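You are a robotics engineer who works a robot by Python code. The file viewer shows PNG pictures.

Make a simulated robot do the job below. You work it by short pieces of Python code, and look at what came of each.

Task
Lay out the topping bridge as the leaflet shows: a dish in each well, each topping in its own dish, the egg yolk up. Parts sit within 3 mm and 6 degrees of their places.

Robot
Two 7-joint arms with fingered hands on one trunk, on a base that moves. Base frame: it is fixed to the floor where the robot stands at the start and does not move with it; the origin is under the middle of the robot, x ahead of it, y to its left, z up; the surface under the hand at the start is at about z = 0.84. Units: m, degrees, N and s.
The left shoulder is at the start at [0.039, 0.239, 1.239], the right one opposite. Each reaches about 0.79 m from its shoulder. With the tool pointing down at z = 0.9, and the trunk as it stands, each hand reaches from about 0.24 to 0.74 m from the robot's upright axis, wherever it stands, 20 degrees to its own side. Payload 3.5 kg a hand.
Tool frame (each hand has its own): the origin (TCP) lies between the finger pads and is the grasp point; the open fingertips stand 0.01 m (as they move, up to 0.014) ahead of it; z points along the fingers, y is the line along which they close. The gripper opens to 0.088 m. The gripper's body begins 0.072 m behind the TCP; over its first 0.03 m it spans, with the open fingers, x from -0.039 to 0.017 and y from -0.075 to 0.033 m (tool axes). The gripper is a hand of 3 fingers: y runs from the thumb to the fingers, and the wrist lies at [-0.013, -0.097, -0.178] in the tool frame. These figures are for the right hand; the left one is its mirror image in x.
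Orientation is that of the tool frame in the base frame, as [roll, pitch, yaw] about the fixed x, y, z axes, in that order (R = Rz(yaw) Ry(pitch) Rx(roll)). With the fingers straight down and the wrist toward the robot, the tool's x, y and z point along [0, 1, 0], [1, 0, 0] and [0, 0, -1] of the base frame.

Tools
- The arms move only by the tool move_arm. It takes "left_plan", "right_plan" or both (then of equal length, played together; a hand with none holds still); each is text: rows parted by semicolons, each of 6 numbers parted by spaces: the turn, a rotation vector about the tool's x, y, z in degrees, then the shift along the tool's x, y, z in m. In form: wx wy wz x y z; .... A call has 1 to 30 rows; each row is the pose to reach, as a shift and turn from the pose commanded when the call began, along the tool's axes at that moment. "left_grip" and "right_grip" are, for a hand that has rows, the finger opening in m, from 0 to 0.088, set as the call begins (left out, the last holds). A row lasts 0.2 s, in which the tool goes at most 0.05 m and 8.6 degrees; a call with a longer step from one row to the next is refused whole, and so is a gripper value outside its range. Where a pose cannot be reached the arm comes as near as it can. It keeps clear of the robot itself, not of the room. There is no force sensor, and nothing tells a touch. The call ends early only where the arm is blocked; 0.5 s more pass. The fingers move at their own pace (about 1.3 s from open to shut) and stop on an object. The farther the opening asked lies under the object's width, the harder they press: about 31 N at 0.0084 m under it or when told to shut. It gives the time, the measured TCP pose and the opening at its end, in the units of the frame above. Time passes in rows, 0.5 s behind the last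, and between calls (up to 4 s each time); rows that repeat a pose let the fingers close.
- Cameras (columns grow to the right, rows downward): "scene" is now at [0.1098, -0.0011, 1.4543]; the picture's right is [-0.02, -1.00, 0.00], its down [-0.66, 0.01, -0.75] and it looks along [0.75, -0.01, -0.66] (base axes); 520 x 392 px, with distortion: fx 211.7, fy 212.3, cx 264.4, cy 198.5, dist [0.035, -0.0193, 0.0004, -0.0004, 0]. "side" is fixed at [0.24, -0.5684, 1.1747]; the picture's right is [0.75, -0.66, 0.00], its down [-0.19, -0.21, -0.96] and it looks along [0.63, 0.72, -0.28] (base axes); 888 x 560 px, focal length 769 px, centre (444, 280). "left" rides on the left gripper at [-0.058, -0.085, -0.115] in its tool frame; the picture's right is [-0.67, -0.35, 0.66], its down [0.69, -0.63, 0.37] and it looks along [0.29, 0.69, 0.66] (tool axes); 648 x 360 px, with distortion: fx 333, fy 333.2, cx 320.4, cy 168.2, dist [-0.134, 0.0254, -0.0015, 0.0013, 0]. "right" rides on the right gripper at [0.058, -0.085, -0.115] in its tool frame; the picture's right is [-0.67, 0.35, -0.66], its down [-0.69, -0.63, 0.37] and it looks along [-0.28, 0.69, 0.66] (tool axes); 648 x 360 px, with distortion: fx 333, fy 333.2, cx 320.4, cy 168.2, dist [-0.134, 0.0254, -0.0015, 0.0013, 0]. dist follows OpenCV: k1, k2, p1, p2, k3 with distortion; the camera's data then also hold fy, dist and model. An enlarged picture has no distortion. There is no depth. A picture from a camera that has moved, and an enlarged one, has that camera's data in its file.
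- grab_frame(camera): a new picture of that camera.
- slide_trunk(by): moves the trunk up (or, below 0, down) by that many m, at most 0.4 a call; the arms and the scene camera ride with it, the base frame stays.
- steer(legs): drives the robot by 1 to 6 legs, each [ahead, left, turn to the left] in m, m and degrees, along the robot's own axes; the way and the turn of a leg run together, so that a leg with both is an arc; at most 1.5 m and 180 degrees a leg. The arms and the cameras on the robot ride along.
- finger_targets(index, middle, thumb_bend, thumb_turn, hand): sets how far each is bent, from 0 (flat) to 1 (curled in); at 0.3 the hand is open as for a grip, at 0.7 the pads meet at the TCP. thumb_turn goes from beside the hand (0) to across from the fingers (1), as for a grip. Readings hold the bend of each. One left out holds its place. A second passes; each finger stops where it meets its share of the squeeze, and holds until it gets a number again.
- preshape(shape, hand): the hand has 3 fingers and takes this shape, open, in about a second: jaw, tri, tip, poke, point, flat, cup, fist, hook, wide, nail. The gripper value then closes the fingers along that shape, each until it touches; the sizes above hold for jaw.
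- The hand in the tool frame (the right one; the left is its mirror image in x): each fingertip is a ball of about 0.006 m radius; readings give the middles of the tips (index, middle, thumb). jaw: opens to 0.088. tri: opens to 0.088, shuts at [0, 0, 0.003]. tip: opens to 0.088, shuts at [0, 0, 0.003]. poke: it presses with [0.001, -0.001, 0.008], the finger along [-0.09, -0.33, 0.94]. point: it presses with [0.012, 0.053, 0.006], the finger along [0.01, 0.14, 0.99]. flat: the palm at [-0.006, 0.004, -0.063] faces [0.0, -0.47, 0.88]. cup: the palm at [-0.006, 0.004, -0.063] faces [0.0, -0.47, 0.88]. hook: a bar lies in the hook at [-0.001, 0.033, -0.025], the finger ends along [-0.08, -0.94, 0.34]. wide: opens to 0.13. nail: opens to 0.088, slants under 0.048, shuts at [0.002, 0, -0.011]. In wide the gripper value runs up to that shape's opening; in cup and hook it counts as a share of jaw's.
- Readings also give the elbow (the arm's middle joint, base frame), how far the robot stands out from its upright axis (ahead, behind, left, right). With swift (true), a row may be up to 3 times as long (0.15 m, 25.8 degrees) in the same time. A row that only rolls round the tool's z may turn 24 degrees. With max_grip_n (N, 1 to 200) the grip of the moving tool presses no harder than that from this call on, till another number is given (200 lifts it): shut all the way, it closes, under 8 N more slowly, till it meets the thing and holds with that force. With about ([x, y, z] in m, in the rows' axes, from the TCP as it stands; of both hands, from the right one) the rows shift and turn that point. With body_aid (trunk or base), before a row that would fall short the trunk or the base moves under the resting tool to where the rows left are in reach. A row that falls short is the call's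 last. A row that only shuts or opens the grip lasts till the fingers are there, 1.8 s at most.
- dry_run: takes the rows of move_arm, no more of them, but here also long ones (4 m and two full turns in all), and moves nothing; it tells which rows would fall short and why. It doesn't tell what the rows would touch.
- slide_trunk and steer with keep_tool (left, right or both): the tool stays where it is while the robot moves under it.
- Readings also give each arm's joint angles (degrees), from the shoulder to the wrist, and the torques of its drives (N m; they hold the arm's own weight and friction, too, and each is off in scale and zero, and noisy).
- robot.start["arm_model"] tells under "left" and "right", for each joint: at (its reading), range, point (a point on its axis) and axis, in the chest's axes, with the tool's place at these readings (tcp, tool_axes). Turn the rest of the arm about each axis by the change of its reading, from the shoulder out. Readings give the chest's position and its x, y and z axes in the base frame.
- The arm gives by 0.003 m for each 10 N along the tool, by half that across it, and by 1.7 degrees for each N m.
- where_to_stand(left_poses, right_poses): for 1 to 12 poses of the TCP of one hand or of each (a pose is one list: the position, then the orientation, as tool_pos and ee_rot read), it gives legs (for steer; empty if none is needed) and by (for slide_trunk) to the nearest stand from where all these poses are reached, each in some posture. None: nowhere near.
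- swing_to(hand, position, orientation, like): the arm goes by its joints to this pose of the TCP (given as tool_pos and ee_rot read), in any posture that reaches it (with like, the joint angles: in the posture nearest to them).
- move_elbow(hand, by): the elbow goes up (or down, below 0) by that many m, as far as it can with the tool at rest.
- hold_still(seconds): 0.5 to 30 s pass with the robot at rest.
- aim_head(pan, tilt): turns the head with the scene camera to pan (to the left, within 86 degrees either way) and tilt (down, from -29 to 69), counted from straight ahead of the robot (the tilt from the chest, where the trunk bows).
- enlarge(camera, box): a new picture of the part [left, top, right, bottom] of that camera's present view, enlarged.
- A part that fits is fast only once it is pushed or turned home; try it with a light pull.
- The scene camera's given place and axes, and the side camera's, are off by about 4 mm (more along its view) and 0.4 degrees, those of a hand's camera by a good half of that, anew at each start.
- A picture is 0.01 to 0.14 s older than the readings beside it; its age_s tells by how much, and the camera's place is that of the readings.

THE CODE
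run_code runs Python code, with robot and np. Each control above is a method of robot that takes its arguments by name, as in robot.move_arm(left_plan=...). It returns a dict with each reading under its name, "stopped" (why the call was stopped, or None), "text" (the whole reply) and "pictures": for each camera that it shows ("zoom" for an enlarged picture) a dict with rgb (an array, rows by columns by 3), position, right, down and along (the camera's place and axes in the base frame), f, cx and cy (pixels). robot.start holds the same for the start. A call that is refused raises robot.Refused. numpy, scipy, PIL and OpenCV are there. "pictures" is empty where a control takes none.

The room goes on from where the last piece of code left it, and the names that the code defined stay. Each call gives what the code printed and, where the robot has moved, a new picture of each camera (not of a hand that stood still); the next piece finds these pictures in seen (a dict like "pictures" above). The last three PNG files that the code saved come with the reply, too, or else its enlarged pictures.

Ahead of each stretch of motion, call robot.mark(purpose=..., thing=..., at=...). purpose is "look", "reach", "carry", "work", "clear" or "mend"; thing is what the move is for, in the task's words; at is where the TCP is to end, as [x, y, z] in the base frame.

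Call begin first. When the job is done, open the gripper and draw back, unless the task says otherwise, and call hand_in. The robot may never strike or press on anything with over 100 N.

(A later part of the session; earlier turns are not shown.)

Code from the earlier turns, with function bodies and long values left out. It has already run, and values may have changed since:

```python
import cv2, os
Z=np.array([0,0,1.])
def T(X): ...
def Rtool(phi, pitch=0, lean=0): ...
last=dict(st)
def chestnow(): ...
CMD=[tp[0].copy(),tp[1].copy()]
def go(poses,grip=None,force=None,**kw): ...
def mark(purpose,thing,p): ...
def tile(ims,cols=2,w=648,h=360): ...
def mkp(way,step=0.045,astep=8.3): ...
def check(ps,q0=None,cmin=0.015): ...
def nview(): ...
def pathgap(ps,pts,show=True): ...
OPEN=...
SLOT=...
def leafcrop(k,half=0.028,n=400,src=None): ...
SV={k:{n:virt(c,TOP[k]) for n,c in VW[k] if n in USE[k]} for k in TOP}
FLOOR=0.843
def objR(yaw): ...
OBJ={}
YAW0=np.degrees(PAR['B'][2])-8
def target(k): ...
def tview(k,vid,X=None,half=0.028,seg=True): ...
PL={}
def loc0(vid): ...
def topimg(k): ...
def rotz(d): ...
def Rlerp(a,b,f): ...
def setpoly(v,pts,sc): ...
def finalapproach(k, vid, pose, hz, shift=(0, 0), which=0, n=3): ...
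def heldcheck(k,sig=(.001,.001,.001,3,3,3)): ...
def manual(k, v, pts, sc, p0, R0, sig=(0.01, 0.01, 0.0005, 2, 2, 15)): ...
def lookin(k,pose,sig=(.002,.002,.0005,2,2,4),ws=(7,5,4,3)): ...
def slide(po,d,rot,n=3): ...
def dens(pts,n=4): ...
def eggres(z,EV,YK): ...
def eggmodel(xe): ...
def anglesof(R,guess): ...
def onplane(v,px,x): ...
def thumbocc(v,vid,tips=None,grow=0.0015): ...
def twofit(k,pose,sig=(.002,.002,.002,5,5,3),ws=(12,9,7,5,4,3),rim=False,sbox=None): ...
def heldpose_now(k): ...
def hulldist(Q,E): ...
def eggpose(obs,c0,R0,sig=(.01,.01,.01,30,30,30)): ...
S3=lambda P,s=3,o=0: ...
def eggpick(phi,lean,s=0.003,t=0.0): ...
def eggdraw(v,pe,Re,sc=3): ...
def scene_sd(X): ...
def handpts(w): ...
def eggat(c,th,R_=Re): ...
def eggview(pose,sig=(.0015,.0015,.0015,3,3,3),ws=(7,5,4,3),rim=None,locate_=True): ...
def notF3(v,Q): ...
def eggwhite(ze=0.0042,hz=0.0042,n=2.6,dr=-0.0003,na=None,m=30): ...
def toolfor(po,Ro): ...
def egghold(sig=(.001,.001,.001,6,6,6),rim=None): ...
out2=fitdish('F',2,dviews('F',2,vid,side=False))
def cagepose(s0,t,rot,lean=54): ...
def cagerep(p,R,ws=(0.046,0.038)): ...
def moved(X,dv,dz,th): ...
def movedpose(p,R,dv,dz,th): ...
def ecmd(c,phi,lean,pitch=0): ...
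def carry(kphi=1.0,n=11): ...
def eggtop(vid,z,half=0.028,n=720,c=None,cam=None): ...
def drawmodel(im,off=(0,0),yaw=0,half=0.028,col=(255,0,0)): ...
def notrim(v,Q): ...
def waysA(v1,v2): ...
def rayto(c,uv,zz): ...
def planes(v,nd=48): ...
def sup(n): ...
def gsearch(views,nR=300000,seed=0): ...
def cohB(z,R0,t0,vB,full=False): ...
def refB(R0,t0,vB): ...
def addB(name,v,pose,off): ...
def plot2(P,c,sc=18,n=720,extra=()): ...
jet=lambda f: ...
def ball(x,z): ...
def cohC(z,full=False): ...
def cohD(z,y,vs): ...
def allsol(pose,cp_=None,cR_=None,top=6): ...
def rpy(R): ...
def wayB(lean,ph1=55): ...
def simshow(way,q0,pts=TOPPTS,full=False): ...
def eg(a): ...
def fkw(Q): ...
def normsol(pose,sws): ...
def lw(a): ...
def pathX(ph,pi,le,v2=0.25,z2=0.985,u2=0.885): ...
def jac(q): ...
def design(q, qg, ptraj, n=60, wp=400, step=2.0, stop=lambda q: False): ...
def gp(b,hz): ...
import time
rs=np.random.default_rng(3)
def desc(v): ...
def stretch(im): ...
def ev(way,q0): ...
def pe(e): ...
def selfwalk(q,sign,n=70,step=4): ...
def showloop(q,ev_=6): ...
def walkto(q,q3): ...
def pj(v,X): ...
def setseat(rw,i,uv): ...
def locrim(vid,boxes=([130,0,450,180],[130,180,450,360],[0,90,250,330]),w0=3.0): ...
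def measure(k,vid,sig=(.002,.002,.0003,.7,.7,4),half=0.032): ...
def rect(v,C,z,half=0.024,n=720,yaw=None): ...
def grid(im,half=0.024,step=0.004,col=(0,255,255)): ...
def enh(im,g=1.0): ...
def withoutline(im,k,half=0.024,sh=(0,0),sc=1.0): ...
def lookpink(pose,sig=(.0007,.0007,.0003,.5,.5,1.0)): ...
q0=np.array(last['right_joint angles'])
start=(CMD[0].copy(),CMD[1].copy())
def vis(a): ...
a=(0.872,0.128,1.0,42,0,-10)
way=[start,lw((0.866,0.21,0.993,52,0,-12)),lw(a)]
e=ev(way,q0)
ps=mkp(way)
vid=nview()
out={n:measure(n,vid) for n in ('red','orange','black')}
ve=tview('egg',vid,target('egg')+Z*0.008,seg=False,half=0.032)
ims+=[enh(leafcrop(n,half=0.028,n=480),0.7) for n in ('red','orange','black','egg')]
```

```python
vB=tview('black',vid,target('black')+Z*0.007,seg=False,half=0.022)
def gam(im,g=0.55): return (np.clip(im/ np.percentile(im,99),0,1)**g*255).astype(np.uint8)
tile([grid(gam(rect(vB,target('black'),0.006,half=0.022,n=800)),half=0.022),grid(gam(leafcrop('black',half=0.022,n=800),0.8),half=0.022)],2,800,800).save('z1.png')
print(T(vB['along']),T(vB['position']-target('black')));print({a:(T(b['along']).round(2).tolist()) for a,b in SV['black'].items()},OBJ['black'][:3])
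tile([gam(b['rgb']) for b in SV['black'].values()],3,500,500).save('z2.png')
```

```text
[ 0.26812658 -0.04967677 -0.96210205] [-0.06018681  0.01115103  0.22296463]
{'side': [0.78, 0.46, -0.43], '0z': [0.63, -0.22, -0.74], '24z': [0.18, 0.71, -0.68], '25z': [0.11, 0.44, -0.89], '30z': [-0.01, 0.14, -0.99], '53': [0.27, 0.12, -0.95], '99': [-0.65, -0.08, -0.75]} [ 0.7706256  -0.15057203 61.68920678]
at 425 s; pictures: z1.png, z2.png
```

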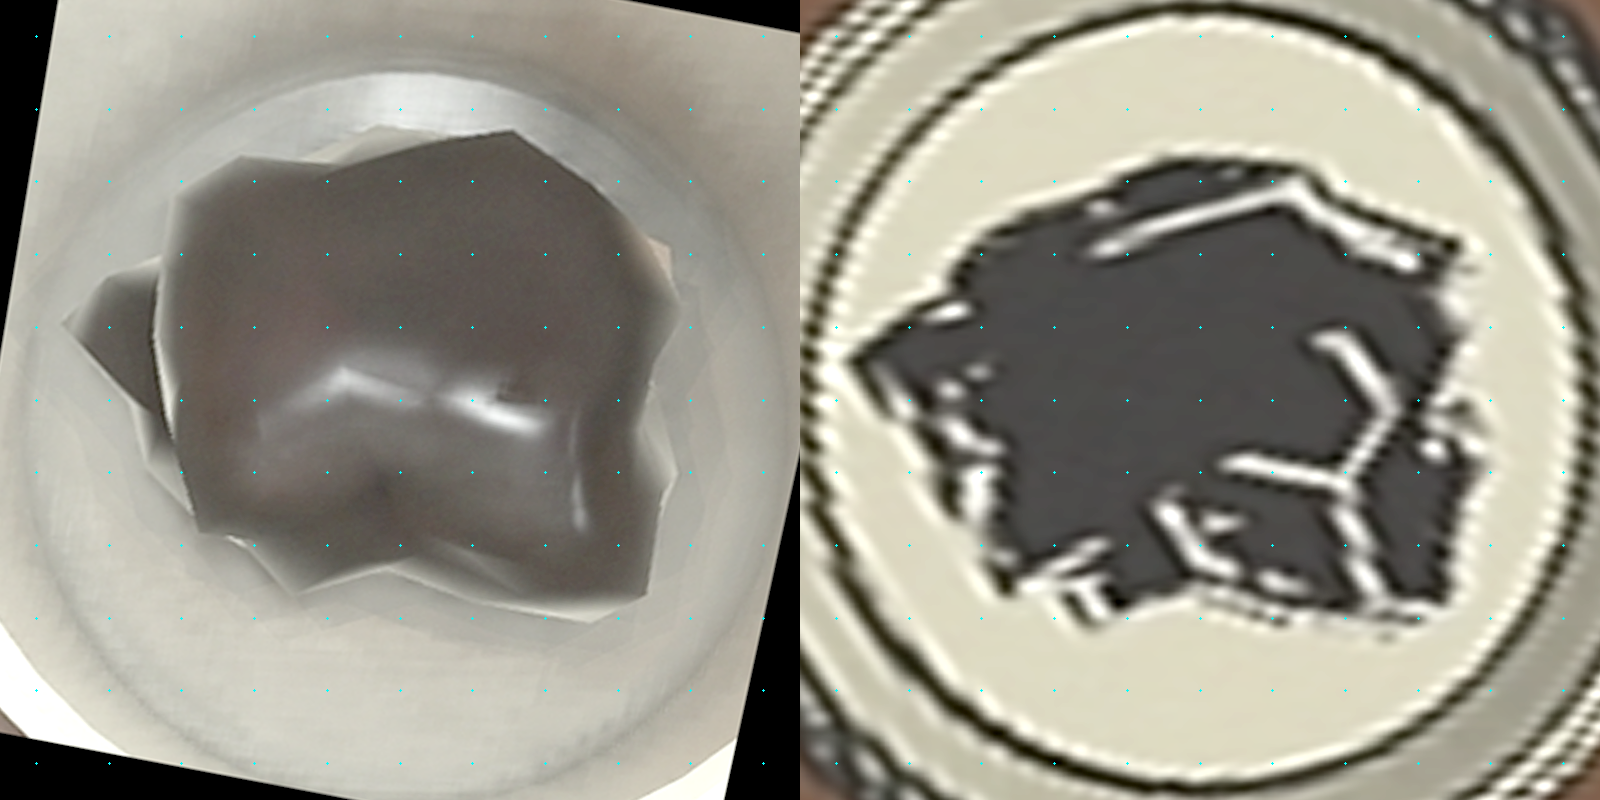

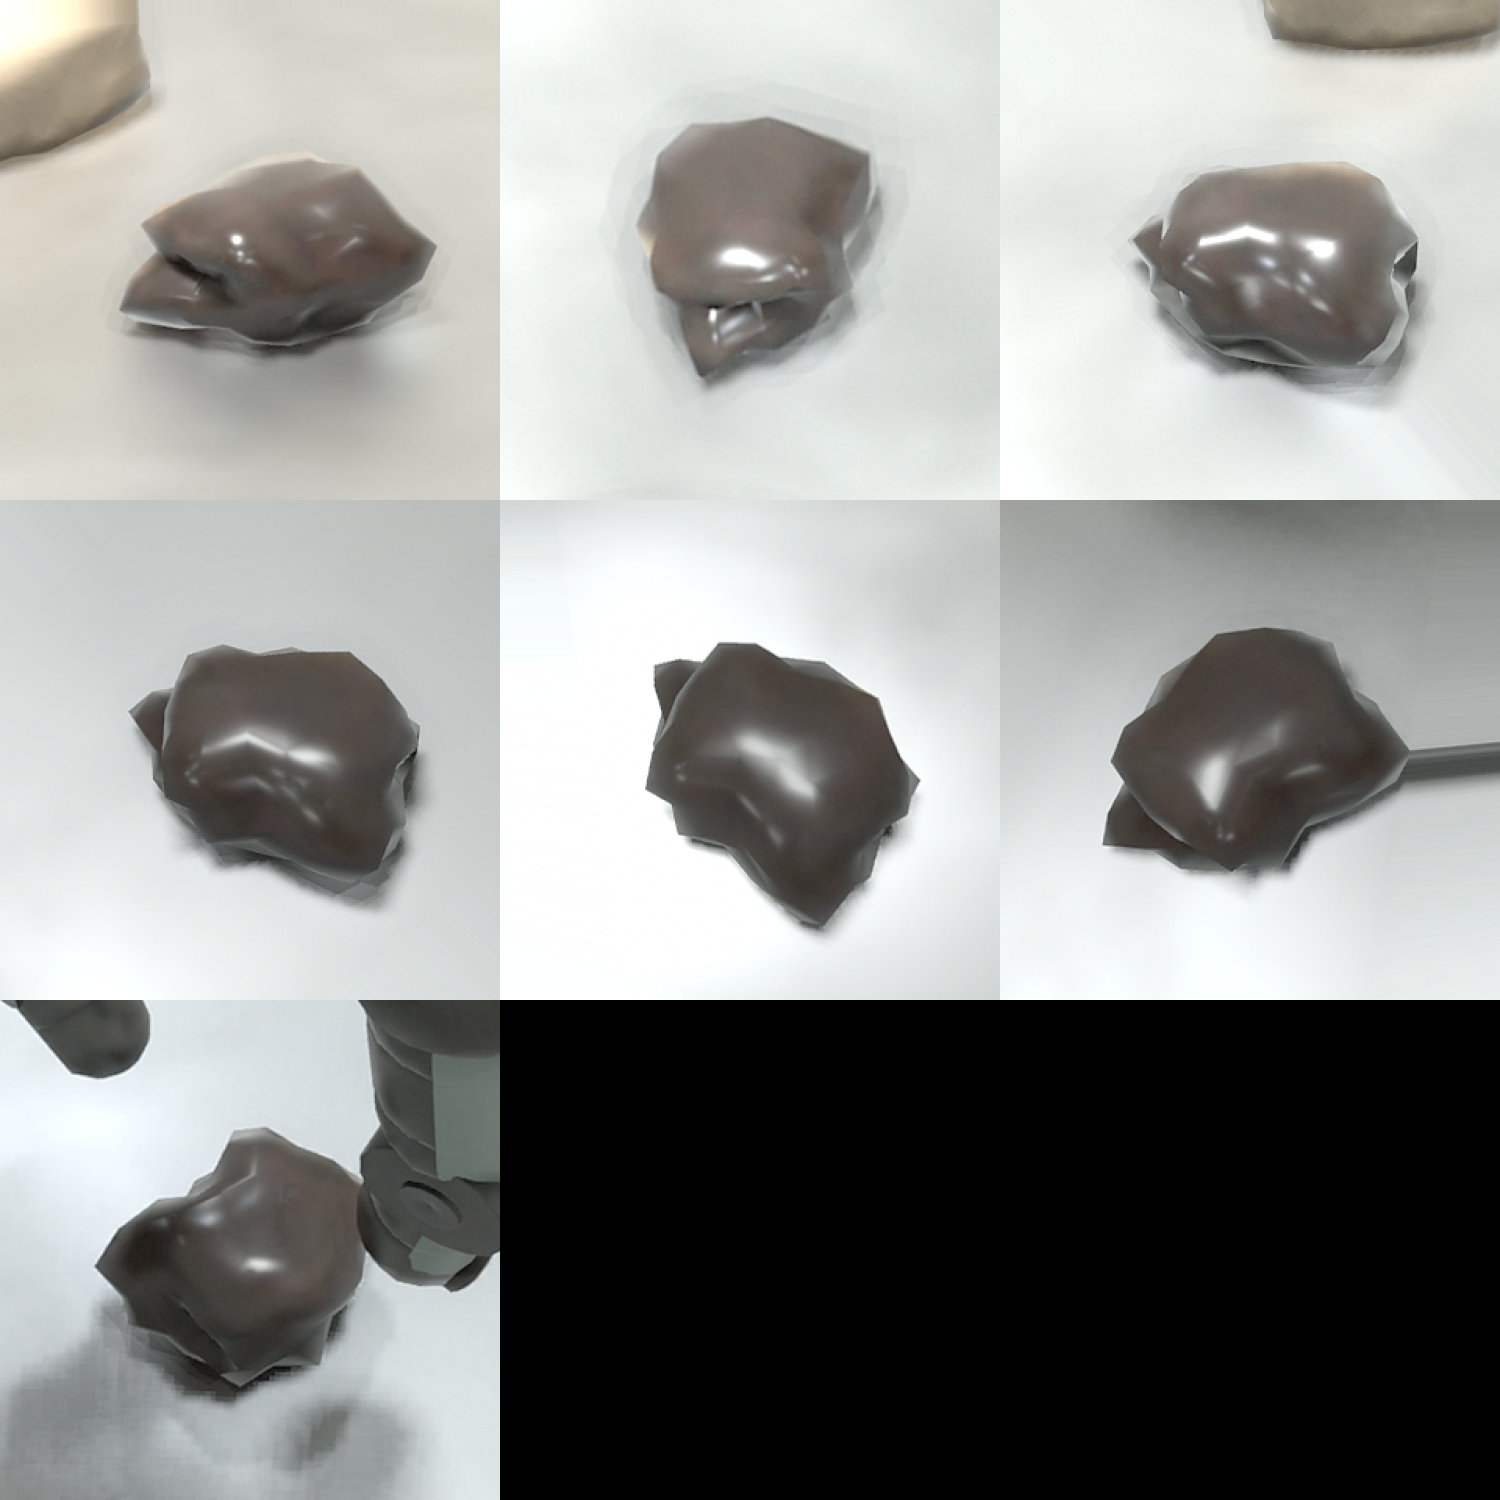

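```python
vY=tview('yellow',vid,target('yellow')+Z*0.007,seg=False,half=0.024);vO=tview('orange',vid,target('orange')+Z*0.007,seg=False,half=0.024)
o=measure('yellow',vid)
tile([grid(gam(rect(vY,target('yellow'),0.007,half=0.022,n=700),0.9),half=0.022),grid(gam(leafcrop('yellow',half=0.022,n=700),0.9),half=0.022),grid(gam(rect(vO,target('orange'),0.007,half=0.022,n=700),0.7),half=0.022),grid(gam(leafcrop('orange',half=0.022,n=700),0.9),half=0.022)],2,700,700).save('z1.png')
for n,v_ in (('yellow',vY),('orange',vO)): print(n,T(v_['along']).round(2),{a:(T(b['along']).round(2).tolist()) for a,b in SV[n].items()},OBJ[n][:3])
```

```text
edge fit yellow d(uvz) mm [-0.1  0.1  0. ] rot [ 0.  -0.1 -0.7] | n 205 med 0.11 mean -0.03 sd [0.1 0.2 0.3] [0.7 0.7 1.5]
>> yellow off target (uvz mm) [-0.4  0.1 -0. ] yaw 2.9 up [-0.005  0.001  1.   ]
yellow [ 0.22  0.55 -0.81] {'side': [0.83, 0.44, -0.34], '0z': [0.81, -0.07, -0.59], '39z': [0.58, 0.53, -0.62], '53': [0.81, 0.29, -0.51], '61': [0.44, -0.75, -0.5], '93': [0.28, 0.56, -0.78], 'Cside': [0.52, -0.77, -0.36], 'C151': [-0.52, -0.35, -0.78], 'Bside': [0.69, 0.44, 0.57], 'B150': [0.43, -0.62, 0.66]} [   0.97394644   -0.04752389 -113.48177199]
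orange [ 0.54 -0.04 -0.84] {'side': [0.81, 0.5, -0.31], '0z': [0.83, 0.07, -0.55], '30z': [0.75, 0.55, -0.37], '39': [0.57, 0.7, -0.43], '62': [0.83, -0.25, -0.49], '65': [0.81, 0.36, -0.46], '69': [0.88, -0.17, -0.45], '74': [0.45, -0.75, -0.48], '76': [0.59, 0.02, -0.81]} [   1.01032528    0.06088465 -124.70027302]
at 425 s; pictures: z1.png
```

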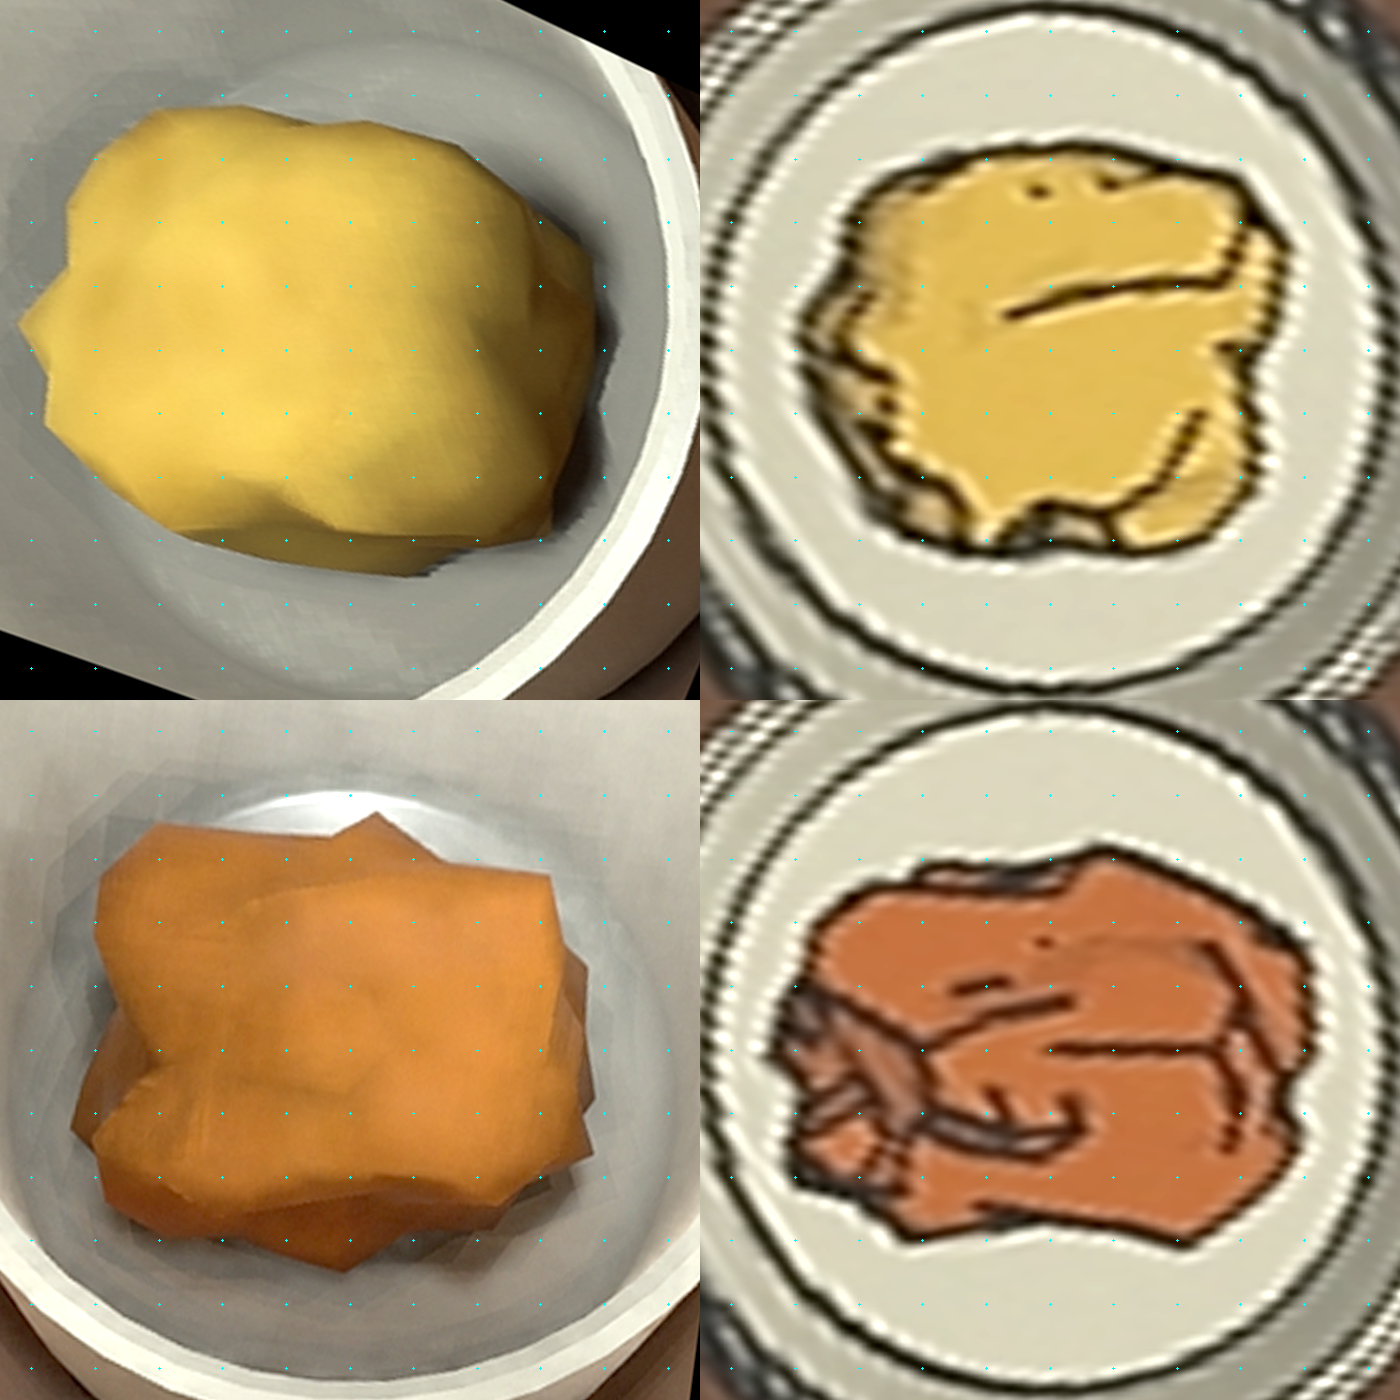

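```python
def rectobj(n,v_,z,half=0.022,N=600):
    return rect(v_,np.r_[OBJ[n][:2],FLOOR],z,half=half,n=N,yaw=OBJ[n][2])
ims=[grid(gam(rectobj('orange',b,0.007,half=0.03),0.7),half=0.03) for a,b in SV['orange'].items()]
tile(ims,3,600,600).save('z1.png');print(list(SV['orange']))
Ro=objR(OBJ['orange'][2]);print({a:(b['along']@Ro).round(2).tolist() for a,b in SV['orange'].items()})
```

```text
['side', '0z', '30z', '39', '62', '65', '69', '74', '76']
{'side': [-0.87, 0.38, -0.31], '0z': [-0.53, 0.64, -0.55], '30z': [-0.88, 0.3, -0.37], '39': [-0.9, 0.07, -0.43], '62': [-0.27, 0.83, -0.49], '65': [-0.76, 0.47, -0.46], '69': [-0.36, 0.82, -0.45], '74': [0.36, 0.8, -0.48], '76': [-0.35, 0.48, -0.81]}
at 425 s; pictures: z1.png
```

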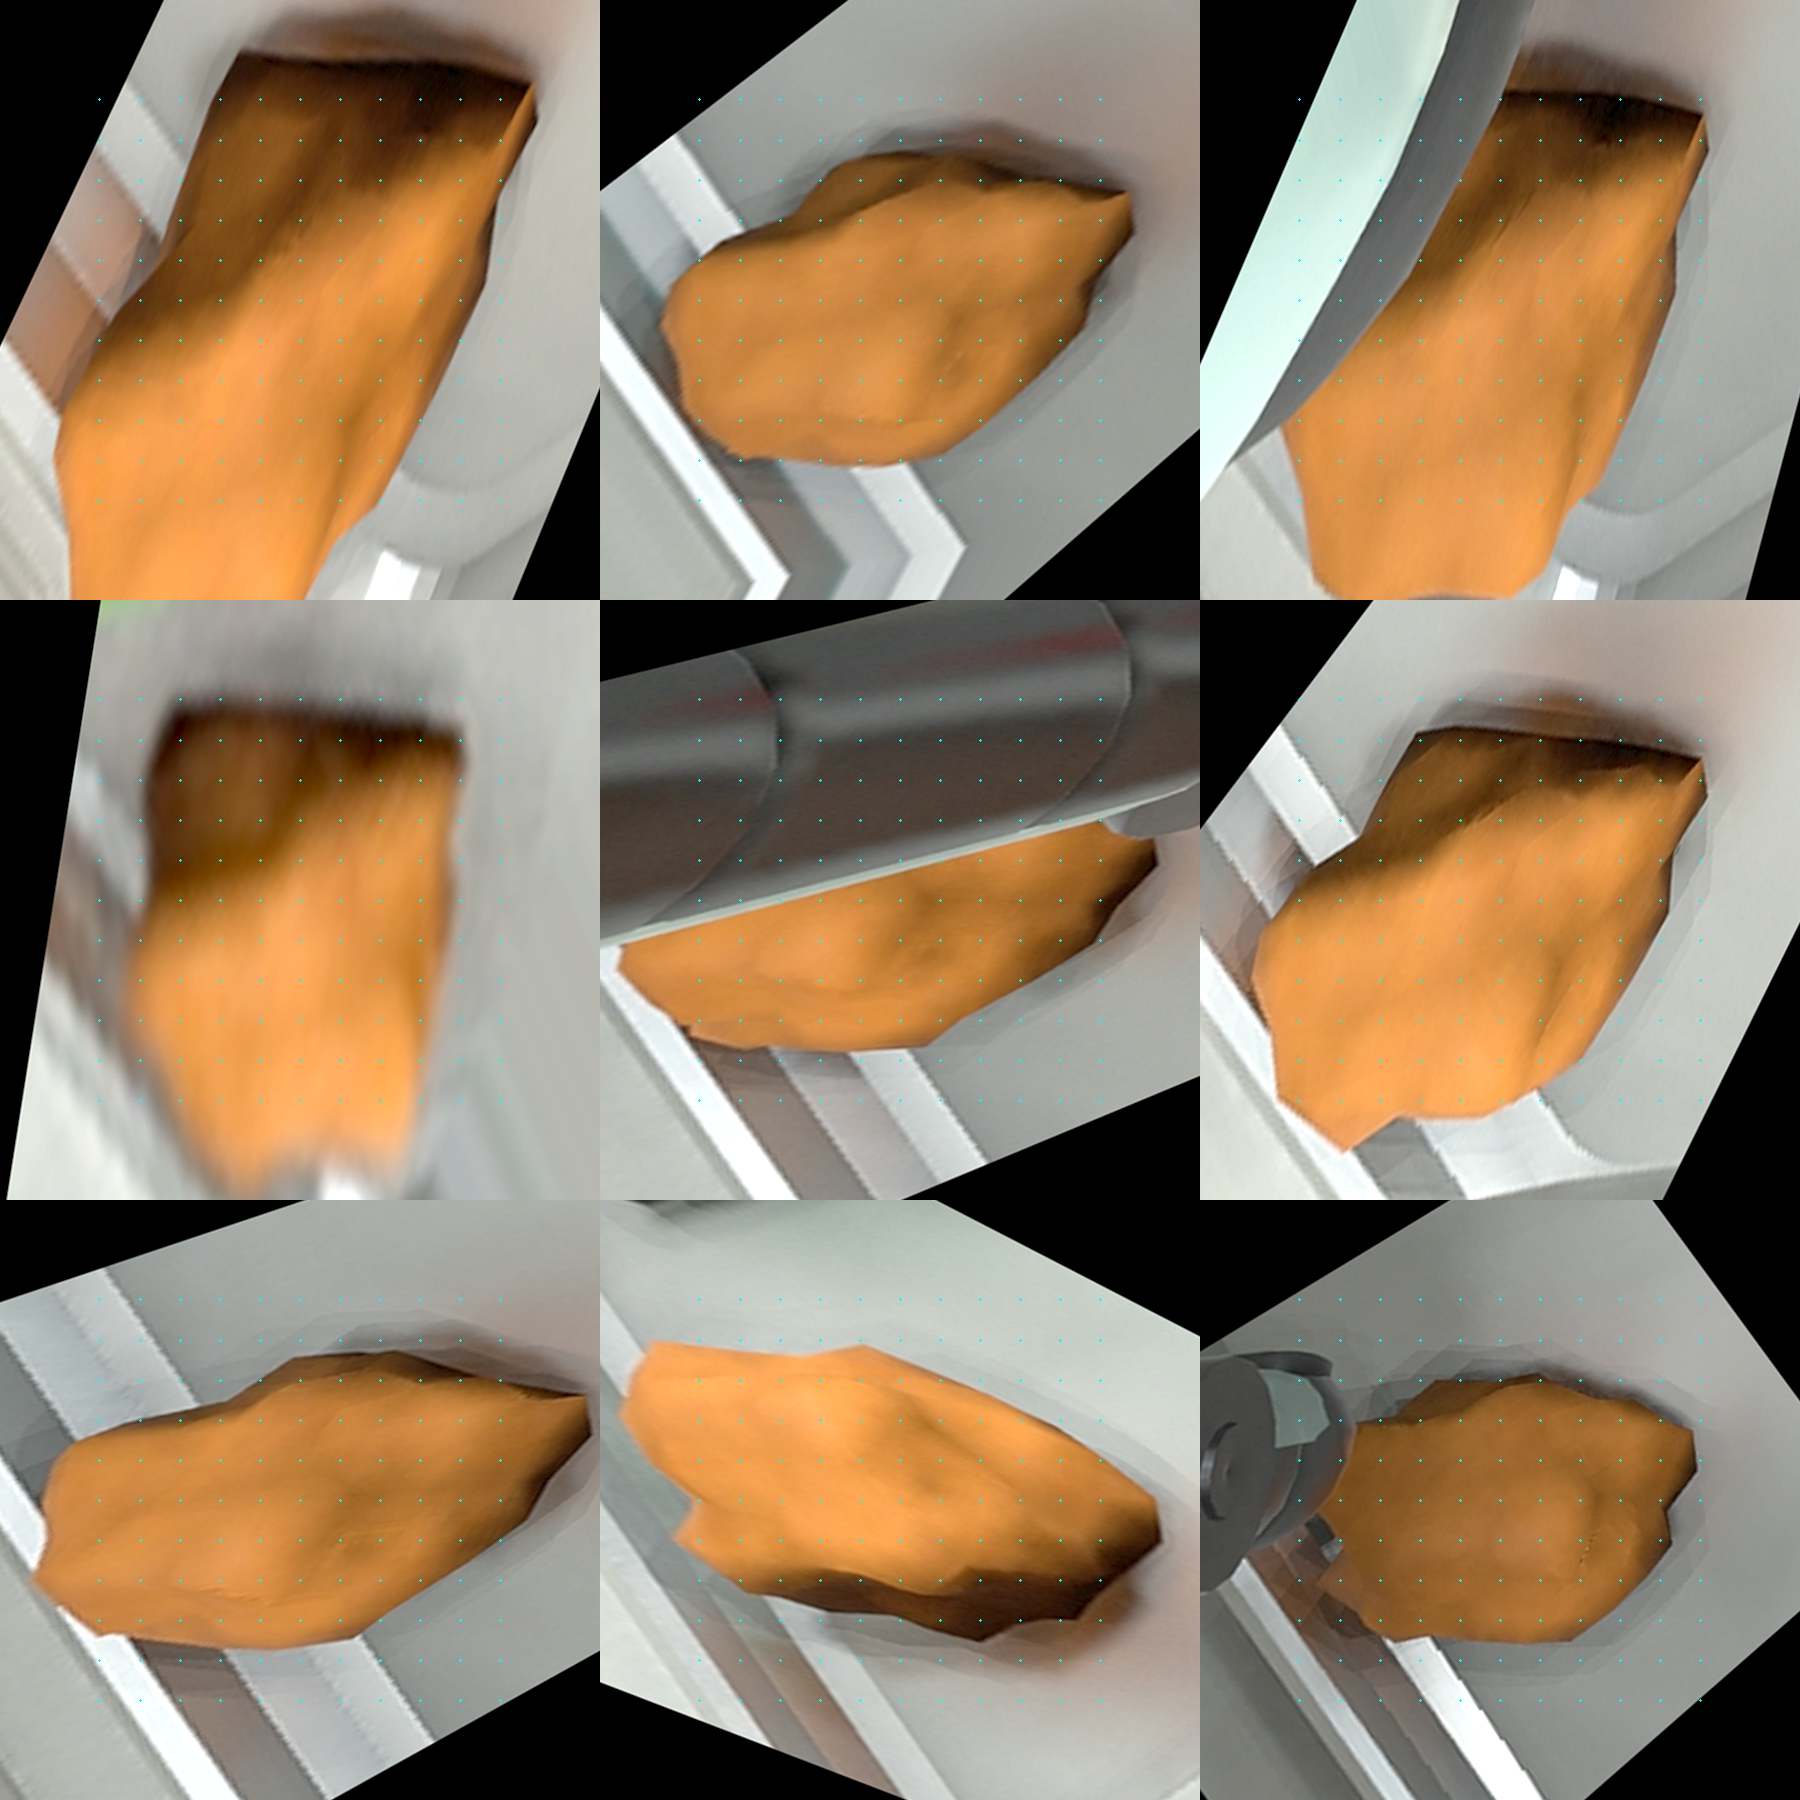

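```python
cp,cR=chestnow();q0=np.array(last['right_joint angles']);start=(CMD[0].copy(),CMD[1].copy())
def camover(n,phi,pitch,lean,z,du=0,dv=0):
    R=Rtool(phi,pitch,lean);o=T(R@np.array([0.058,-0.085,-0.115]));t=T(target(n));return (round(t[0]-o[0]+du,4),round(t[1]-o[1]+dv,4),z,phi,pitch,lean)
def pix(a,n):
    p,R=lw(a);C=p+R@np.array([0.058,-0.085,-0.115]);ax=R@np.array([[-0.67,0.35,-0.66],[-0.69,-0.63,0.37],[-0.28,0.69,0.66]]).T
    d=(target(n)+Z*0.008-C)@ax;x,y=d[:2]/d[2];r2=x*x+y*y;f=1-0.134*r2+0.0254*r2*r2;return (int(320+333*x*f),int(168+333*y*f))
for phi,pitch,lean in ((0,0,-15),(0,-8,-15),(0,-10,-10),(-10,-8,-15),(10,-8,-15),(0,-12,-18)):
    a=camover('orange',phi,pitch,lean,0.985);b=camover('beige',phi,pitch,lean,0.985)
    e=ev([start,lw(a)],q0);e2=ev([lw(a),lw(b)],e['q']);print(a,pix(a,'orange'),pix(b,'purple'),'\n   ',pe(e),'\n   ',pe(e2))
```

```text
(np.float64(0.98), np.float64(0.0323), 0.985, 0, 0, -15) (-76, 255) (-2384, 1364) 
    [-14. 126. -54.  95.  88. -38. 110.] sw 77 leaf 52 shelf 29 jm 14 q6 28 step 11 err 0.1 n 7 
    [-15. 129. -69. 100.  69. -21. 122.] sw 91 leaf 147 shelf 26 jm 18 q6 21 step 9 err 0.1 n 3
(np.float64(0.9658), np.float64(0.0323), 0.985, 0, -8, -15) (-11, 207) (-333, 397) 
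    [-21. 128. -51.  93. 111. -33.  87.] sw 82 leaf 52 shelf 24 jm 13 q6 22 step 18 err 0.1 n 7 
    [-21. 131. -66.  98. 108. -15.  80.] sw 94 leaf 160 shelf 22 jm 16 q6 15 step 8 err 0.1 n 3
(np.float64(0.9608), np.float64(0.041), 0.985, 0, -10, -10) (30, 222) (-138, 360) 
    [-19. 129. -54.  93. 117. -27.  81.] sw 82 leaf 52 shelf 21 jm 12 q6 16 step 24 err 0.1 n 7 
    [-12. 130. -73.  98. 120. -13.  67.] sw 92 leaf 160 shelf 19 jm 17 q6 13 step 8 err 0.1 n 3
(np.float64(0.9499), np.float64(0.0214), 0.985, -10, -8, -15) (-11, 207) (-227, 393) 
    [-18. 128. -53.  95. 113. -39.  98.] sw 80 leaf 50 shelf 25 jm 13 q6 27 step 14 err 0.1 n 8 
    [-17. 131. -68. 100. 110. -22.  90.] sw 93 leaf 153 shelf 23 jm 16 q6 22 step 8 err 0.1 n 3
(np.float64(0.9796), np.float64(0.0459), 0.985, 10, -8, -15) (-11, 207) (-459, 392) 
    [-26. 128. -47.  90. 111. -25.  75.] sw 84 leaf 56 shelf 23 jm 13 q6 14 step 24 err 0.1 n 6 
    [-23. 130. -65.  95. 111.  -9.  66.] sw 95 leaf 159 shelf 20 jm 17 q6 9 step 7 err 0.1 n 3
(np.float64(0.9591), np.float64(0.0274), 0.985, 0, -12, -18) (-1, 169) (-248, 312) 
    [-24. 128. -48.  90. 121. -36.  77.] sw 82 leaf 52 shelf 22 jm 10 q6 17 step 22 err 0.1 n 7 
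    [-19. 130. -67.  96. 123. -20.  65.] sw 93 leaf 159 shelf 19 jm 17 q6 20 step 8 err 0.1 n 3
at 425 s; pictures: none, as the robot has not moved
```

```python
n='orange';C0=np.r_[OBJ[n][:2],FLOOR];Ro=objR(OBJ[n][2])
picks={'V1':{'side':(531,84),'0z':(527,192),'30z':(504,116),'65':(502,159),'69':(587,195),'76':(493,230),'74':(556,300)},
'V2':{'side':(537,118),'0z':(533,230),'30z':(508,148),'65':(508,192),'69':(591,233),'76':(497,268),'74':(561,336),'62':(557,260)},
'V3':{'side':(486,283),'0z':(484,320),'30z':(476,288),'65':(470,310),'69':(527,319),'76':(471,342),'62':(495,340),'74':(478,419)},
'V4':{'69':(395,151),'76':(338,175),'74':(262,145)},
'V5':{'65':(145,552),'76':(118,382),'74':(73,337)},
'V6':{'side':(240,50),'65':(217,134),'69':(295,158),'76':(235,180),'0z':(230,172)}}
def tri(n,pk,half=0.03,N=600,z=0.007):
    C0=np.r_[OBJ[n][:2],FLOOR];Ro=objR(OBJ[n][2]);A=np.zeros((3,3));b=np.zeros(3);L_=[]
    for vn,(x,y) in pk.items():
        v_=SV[n][vn];X=C0+Z*z-(y-(N-1)/2)/N*2*half*Ro[:,0]-(x-(N-1)/2)/N*2*half*Ro[:,1];d=X-v_['position'];d/=np.linalg.norm(d)
        o=v_.get('off',np.zeros(2));X=X-o[0]*v_['right']-o[1]*v_['down'];P_=np.eye(3)-np.outer(d,d);A+=P_;b+=P_@X;L_.append((P_,X))
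    X=np.linalg.solve(A,b);return (X-C0)@Ro,[round(float(np.linalg.norm(P_@(X-Y))*1e3),2) for P_,Y in L_]
VT={}
for a,pk in picks.items():
    VT[a],r=tri(n,pk);print(a,(VT[a]*1e3).round(1),r)
imL=gam(leafcrop(n,half=0.022,n=800),0.9).copy();imR=gam(rect(vO,target(n),0.007,half=0.022,n=800),0.7).copy()
po,Rp=out['orange'][0];A_=objR(YAW0)
for a,X in VT.items():
    q=(int(399.5-X[1]/0.044*800),int(399.5-X[0]/0.044*800));cv2.circle(imL,q,4,(0,255,255),-1);cv2.putText(imL,a,q,0,0.6,(0,0,255),2)
    Y=po+Rp@X;d=Y-vO['position'];Y=Y+d*((target(n)[2]+0.007-Y[2])/d[2]);Y=(Y-target(n))@A_
    q=(int(399.5-Y[1]/0.044*800),int(399.5-Y[0]/0.044*800));cv2.circle(imR,q,4,(0,255,255),-1);cv2.putText(imR,a,q,0,0.6,(0,0,255),2)
tile([imR,imL],2,800,800).save('z1.png')
```

```text
V1 [  4.8 -15.9   0.7] [0.06, 0.15, 0.11, 0.1, 0.2, 0.04, 0.03]
V2 [  1.  -16.3   0.6] [0.06, 0.04, 0.1, 0.04, 0.21, 0.12, 0.18, 0.04]
V3 [ -7.  -14.    3.1] [0.9, 0.99, 0.88, 0.6, 0.76, 1.26, 1.13, 2.95]
V4 [13.  -3.6  8.1] [2.5, 0.33, 2.79]
V5 [-7.6  9.  15.2] [4.44, 5.28, 1.68]
V6 [ 9.8 12.   1.9] [1.16, 0.53, 0.24, 1.6, 1.25]
at 425 s; pictures: z1.png
```

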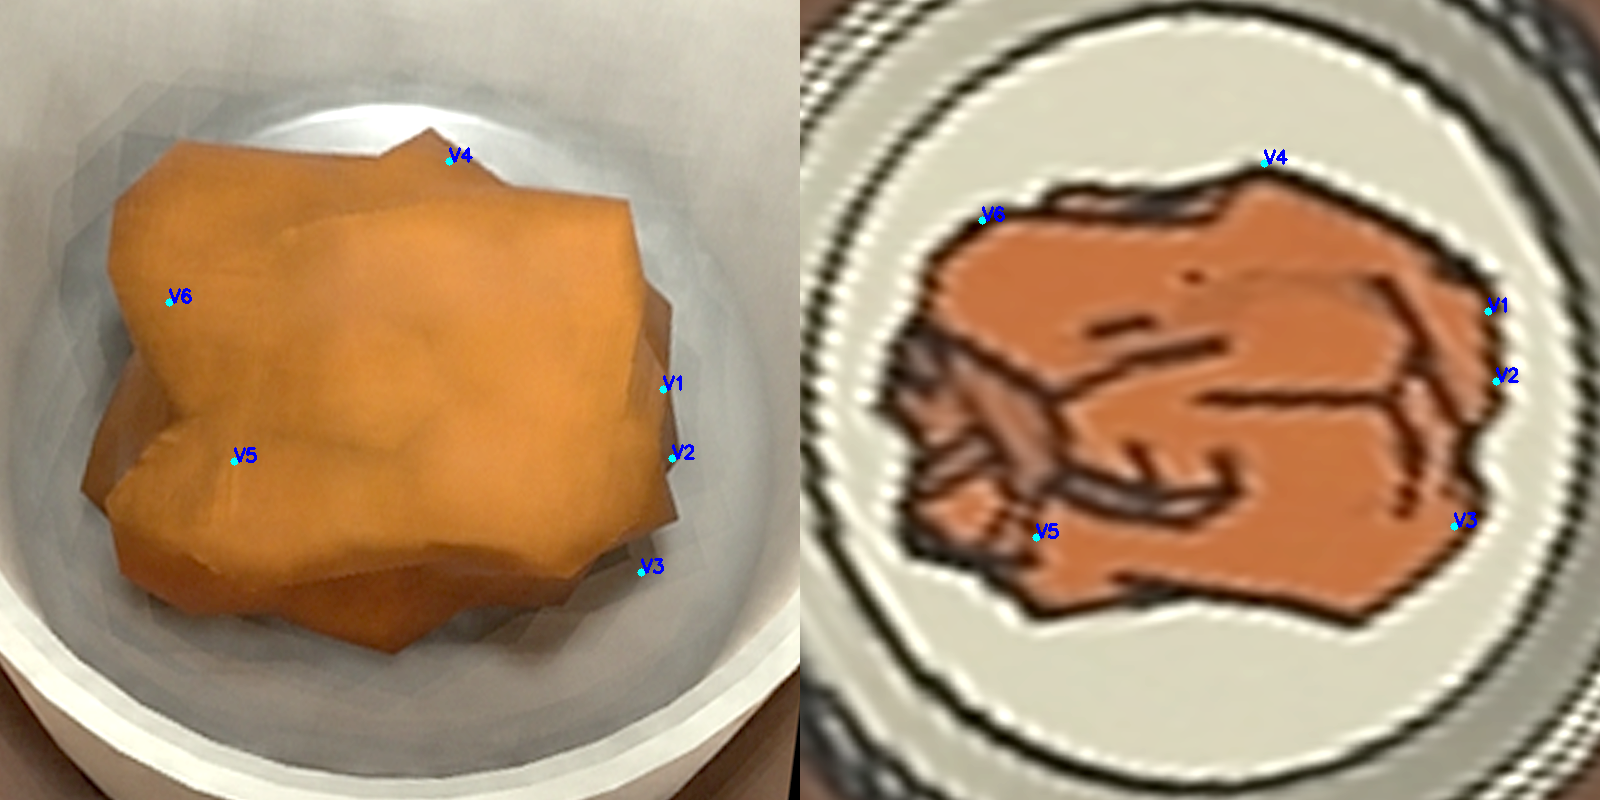

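```python
HP_=np.array([[325,165],[330,150],[405,108],[425,105],[648,150],[648,360],[240,360],[232,330],[275,290],[325,255],[345,190]],np.float32)
def vis2(a):
    p,R=lw(a);C=p+R@np.array([0.058,-0.085,-0.115]);ax=R@np.array([[-0.67,0.35,-0.66],[-0.69,-0.63,0.37],[-0.28,0.69,0.66]]).T;o={}
    for n in SLOT:
        d=(target(n)+Z*0.008-C)@ax;x,y=d[:2]/d[2];r2=x*x+y*y;f=1-0.134*r2+0.0254*r2*r2;px,py=320+333*x*f,168+333*y*f;m=333*0.021/d[2]
        if d[2]>0 and r2<1.6 and m<px<648-m and m<py<360-m and cv2.pointPolygonTest(HP_,(float(px),float(py)),True)<-m: o[n]=int(np.degrees(np.arccos(-(ax@d)[2]/np.linalg.norm(d))))
    return o
res=[];t0=time.time()
for it in range(6000):
    a=(round(rs.uniform(0.84,0.95),3),round(rs.uniform(-0.08,0.04),3),round(rs.uniform(0.97,1.02),3),int(rs.uniform(10,60)),int(rs.uniform(-12,8)),int(rs.uniform(-20,0)));o=vis2(a)
    if all(n in o for n in ('orange','black','purple','beige')): res.append((a,o))
print(len(res));out2=[]
for a,o in res[:260]:
    e=ev([start,lw(a)],q0)
    if e['err']<0.001: out2.append((a,o,e))
for a,o,e in sorted(out2,key=lambda r:-(min(r[2]['jm'],14)+min(r[2]['shelf']*1e3,42)*0.7+min(r[2]['q6'],22)*0.4-0.25*r[1]['orange']))[:10]: print(a,{n:o[n] for n in ('orange','black','purple','beige')},pe(e))
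```

```text
code432:6: RuntimeWarning: invalid value encountered in arccos
  if d[2]>0 and r2<1.6 and m<px<648-m and m<py<360-m and cv2.pointPolygonTest(HP_,(float(px),float(py)),True)<-m: o[n]=int(np.degrees(np.arccos(-(ax@d)[2]/np.linalg.norm(d))))
Traceback (most recent call last):
  File "code432", line 10, in <module>
    a=(round(rs.uniform(0.84,0.95),3),round(rs.uniform(-0.08,0.04),3),round(rs.uniform(0.97,1.02),3),int(rs.uniform(10,60)),int(rs.uniform(-12,8)),int(rs.uniform(-20,0)));o=vis2(a)
                                                                                                                                                                             ~~~~^^^
  File "code432", line 6, in vis2
    if d[2]>0 and r2<1.6 and m<px<648-m and m<py<360-m and cv2.pointPolygonTest(HP_,(float(px),float(py)),True)<-m: o[n]=int(np.degrees(np.arccos(-(ax@d)[2]/np.linalg.norm(d))))
                                                                                                                         ~~~^^^^^^^^^^^^^^^^^^^^^^^^^^^^^^^^^^^^^^^^^^^^^^^^^^^^^
ValueError: cannot convert float NaN to integer
at 425 s; pictures: none, as the robot has not moved
```

```python
def vis2(a):
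    p,R=lw(a);C=p+R@np.array([0.058,-0.085,-0.115]);ax=R@np.array([[-0.67,0.35,-0.66],[-0.69,-0.63,0.37],[-0.28,0.69,0.66]]).T;o={}
    for n in SLOT:
        D_=target(n)+Z*0.008-C;d=D_@ax;x,y=d[:2]/d[2];r2=x*x+y*y;f=1-0.134*r2+0.0254*r2*r2;px,py=320+333*x*f,168+333*y*f;m=333*0.021/d[2]
        if d[2]>0 and r2<1.6 and m<px<648-m and m<py<360-m and cv2.pointPolygonTest(HP_,(float(px),float(py)),True)<-m: o[n]=int(np.degrees(np.arccos(-D_[2]/np.linalg.norm(D_))))
    return o
res=[]
for it in range(6000):
    a=(round(rs.uniform(0.84,0.95),3),round(rs.uniform(-0.08,0.04),3),round(rs.uniform(0.97,1.02),3),int(rs.uniform(10,60)),int(rs.uniform(-12,8)),int(rs.uniform(-20,0)));o=vis2(a)
    if all(n in o for n in ('orange','black','purple','beige')): res.append((a,o))
print(len(res));out2=[]
for a,o in res[:260]:
    e=ev([start,lw(a)],q0)
    if e['err']<0.001: out2.append((a,o,e))
for a,o,e in sorted(out2,key=lambda r:-(min(r[2]['jm'],14)+min(r[2]['shelf']*1e3,42)*0.7+min(r[2]['q6'],22)*0.4-0.25*r[1]['orange']))[:10]: print(a,{n:o[n] for n in ('orange','black','purple','beige')},pe(e))
```

```text
1387
(0.884, 0.035, 0.971, 37, -9, -17) {'orange': 35, 'black': 19, 'purple': 13, 'beige': 30} [ -2. 133. -69. 118.  37. -23. 120.] sw 80 leaf 46 shelf 48 jm 13 q6 23 step 2 err 0.1 n 4
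(0.886, 0.037, 0.982, 29, -6, -13) {'orange': 31, 'black': 15, 'purple': 12, 'beige': 28} [  1. 135. -72. 119.  39. -24. 127.] sw 79 leaf 46 shelf 48 jm 12 q6 24 step 3 err 0.1 n 4
(0.876, 0.03, 0.975, 27, -9, -14) {'orange': 32, 'black': 16, 'purple': 13, 'beige': 30} [ -4. 135. -68. 119.  46. -23. 123.] sw 81 leaf 45 shelf 50 jm 12 q6 23 step 3 err 0.1 n 4
(0.859, 0.016, 0.971, 14, 0, -4) {'orange': 37, 'black': 22, 'purple': 15, 'beige': 32} [ 16. 134. -87. 128.  28. -38. 158.] sw 76 leaf 33 shelf 52 jm 13 q6 30 step 9 err 0.1 n 5
(0.875, 0.007, 0.971, 20, -4, -1) {'orange': 34, 'black': 23, 'purple': 9, 'beige': 27} [ 25. 135. -99. 122.  15. -23. 152.] sw 75 leaf 45 shelf 50 jm 12 q6 23 step 10 err 0.1 n 5
(0.891, 0.023, 0.972, 47, -1, -17) {'orange': 41, 'black': 30, 'purple': 14, 'beige': 33} [ 20. 132. -94. 121.   2. -29. 140.] sw 76 leaf 45 shelf 50 jm 14 q6 27 step 12 err 0.1 n 4
(0.887, 0.039, 0.98, 27, -4, 0) {'orange': 29, 'black': 17, 'purple': 7, 'beige': 24} [ 25. 134. -95. 118.  17. -16. 144.] sw 72 leaf 49 shelf 43 jm 13 q6 16 step 11 err 0.1 n 4
(0.865, 0.029, 0.983, 16, 0, -2) {'orange': 33, 'black': 19, 'purple': 14, 'beige': 30} [ 18. 136. -88. 127.  27. -34. 155.] sw 74 leaf 42 shelf 52 jm 11 q6 29 step 9 err 0.1 n 5
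(0.871, 0.036, 0.977, 41, 1, -16) {'orange': 42, 'black': 28, 'purple': 19, 'beige': 36} [ 15. 133. -86. 127.  13. -37. 142.] sw 75 leaf 38 shelf 52 jm 14 q6 29 step 8 err 0.1 n 4
(0.887, 0.037, 0.974, 30, -10, -11) {'orange': 29, 'black': 14, 'purple': 10, 'beige': 26} [ -5. 134. -69. 115.  43. -15. 120.] sw 82 leaf 48 shelf 43 jm 13 q6 15 step 4 err 0.1 n 4
at 425 s; pictures: none, as the robot has not moved
```

```python
for a in ((0.887,0.015,0.975,28,-5,-10),(0.89,0.01,0.975,32,-4,-12),(0.893,0.005,0.972,30,-5,-10)):
    o=vis2(a);print(a,o,pe(ev([start,lw(a)],q0)))
a=(0.89,0.01,0.975,32,-4,-12)
assert all(n in vis2(a) for n in ('orange','black','purple','beige'))
V200=dict(orange=vO,black=vB,yellow=vY,red=out['red'][2],egg=ve);P200={n:out[n][0] for n in out}
ps=mkp([start,lw(a)]);print((pathgap(ps,OPEN,False)*1e3).round(0));assert check(ps,cmin=0.03)
mark('clear','topping bridge',ps[-1][0]);go(ps)
vid=nview();ob=loc0(vid)
out={n:measure(n,vid) for n in ('orange','black','purple','beige')}
tile([o[1] for o in out.values()],2,640,640).save('z1.png')
```

```text
(0.887, 0.015, 0.975, 28, -5, -10) {'orange': 33, 'beige': 27, 'purple': 9} [ 12. 134. -85. 120.  25. -23. 137.] sw 78 leaf 47 shelf 47 jm 13 q6 23 step 8 err 0.1 n 4
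(0.89, 0.01, 0.975, 32, -4, -12) {'orange': 35, 'beige': 28, 'purple': 9} [ 15. 134. -88. 120.  19. -24. 138.] sw 78 leaf 46 shelf 47 jm 13 q6 24 step 9 err 0.1 n 4
(0.893, 0.005, 0.972, 30, -5, -10) {'orange': 34, 'beige': 26, 'purple': 7} [ 16. 133. -91. 118.  19. -21. 138.] sw 78 leaf 46 shelf 45 jm 13 q6 21 step 8 err 0.1 n 5
Traceback (most recent call last):
  File "code434", line 4, in <module>
    assert all(n in vis2(a) for n in ('orange','black','purple','beige'))
           ~~~^^^^^^^^^^^^^^^^^^^^^^^^^^^^^^^^^^^^^^^^^^^^^^^^^^^^^^^^^^^
AssertionError
at 425 s; pictures: none, as the robot has not moved
```

```python
a=(0.875,0.007,0.971,20,-4,-1)
assert all(n in vis2(a) for n in ('orange','black','purple','beige'))
V200=dict(orange=vO,black=vB,yellow=vY,red=out['red'][2],egg=ve);P200={n:out[n][0] for n in out}
ps=mkp([start,lw(a)]);g=pathgap(ps,OPEN,False);print((g*1e3).round(0));assert check(ps,cmin=0.03) and g.min()>0.04
mark('clear','topping bridge',ps[-1][0]);go(ps)
vid=nview();ob=loc0(vid)
out={n:measure(n,vid) for n in ('orange','black','purple','beige')}
tile([o[1] for o in out.values()],2,640,640).save('z1.png')
```

```text
[83. 76. 85. 78. 75.]
5 rows; pred q [ 25. 135. -99. 122.  16. -23. 152.] sw 75 jm 12 {'leaf': 0.045, 'shelf': 0.05} every row is in reach
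t 426.5 stop None | TCP(uvz) [0.876  0.0062 0.9705] phi 20.0 zax [-0.062 -0.039 -0.997] w 0.083 | q [27.1, 135.2, -100.7, 121.9, 15.1, -22.4, 151.5] elb [ 0.713 -0.106  1.424] chest z 1.2383
EXTRA {"right joints allow a turn about the tool's z of": [120.0, -40.0]}
   err mm [ 1.  -0.8 -0.5] deg [ 0.1   0.1  -0.04] swivel 74 leaf 0.068 tips [[0.0, 0.0485, 0.0021], [-0.0078, -0.0024, -0.0402], [0.0003, -0.0496, 0.0005]]
view 201 [-0.2 -0.5  0.3 -0.1  0.3  0.5] n 562 med 0.25 inl 1.0 | true-cmd uvz [ 0.2  0.1 -2.2] [ 0.02  0.09 -0.14] {'sB2': [0.7, -0.9], 'sB3': [0.2, 0.2], 'sB4': [0.8, -0.4], 'sF3': [-0.3, -1.4], 'sF4': [-0.5, -0.4]}
  edge fit orange d(uvz) mm [ 1.   0.4 -0. ] rot [-0.   0.   0.2] | n 190 med 0.18 mean 0.06 sd [0.2 0.2 0.3] [0.7 0.7 1. ]
>> orange off target (uvz mm) [-0.3  0.7 -0.5] yaw 2.5 up [ 0.005 -0.004  1.   ]
  edge fit black d(uvz) mm [ 0.7 -1.  -0.1] rot [ 0.1  0.3 -3.8] | n 186 med 0.27 mean 0.14 sd [0.1 0.2 0.3] [0.6 0.7 1. ]
>> black off target (uvz mm) [ 0.9 -0.8 -0.2] yaw -4.0 up [0.015 0.012 1.   ]
  edge fit purple d(uvz) mm [-0.1  0.  -0.1] rot [-0.  -0.1  3.7] | n 185 med 0.16 mean 0.06 sd [0.1 0.1 0.3] [0.7 0.7 2.5]
>> purple off target (uvz mm) [-0.3 -0.2 -0.2] yaw 83.8 up [0.005 0.    1.   ]
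  edge fit beige d(uvz) mm [-0.2  0.6 -0. ] rot [0. 0. 1.] | n 184 med 0.16 mean 0.07 sd [0.2 0.1 0.3] [0.7 0.7 1. ]
>> beige off target (uvz mm) [-0.3  0.2 -1. ] yaw 4.2 up [ 0.017 -0.003  1.   ]
at 426 s; pictures: scene, right, side, z1.png
```

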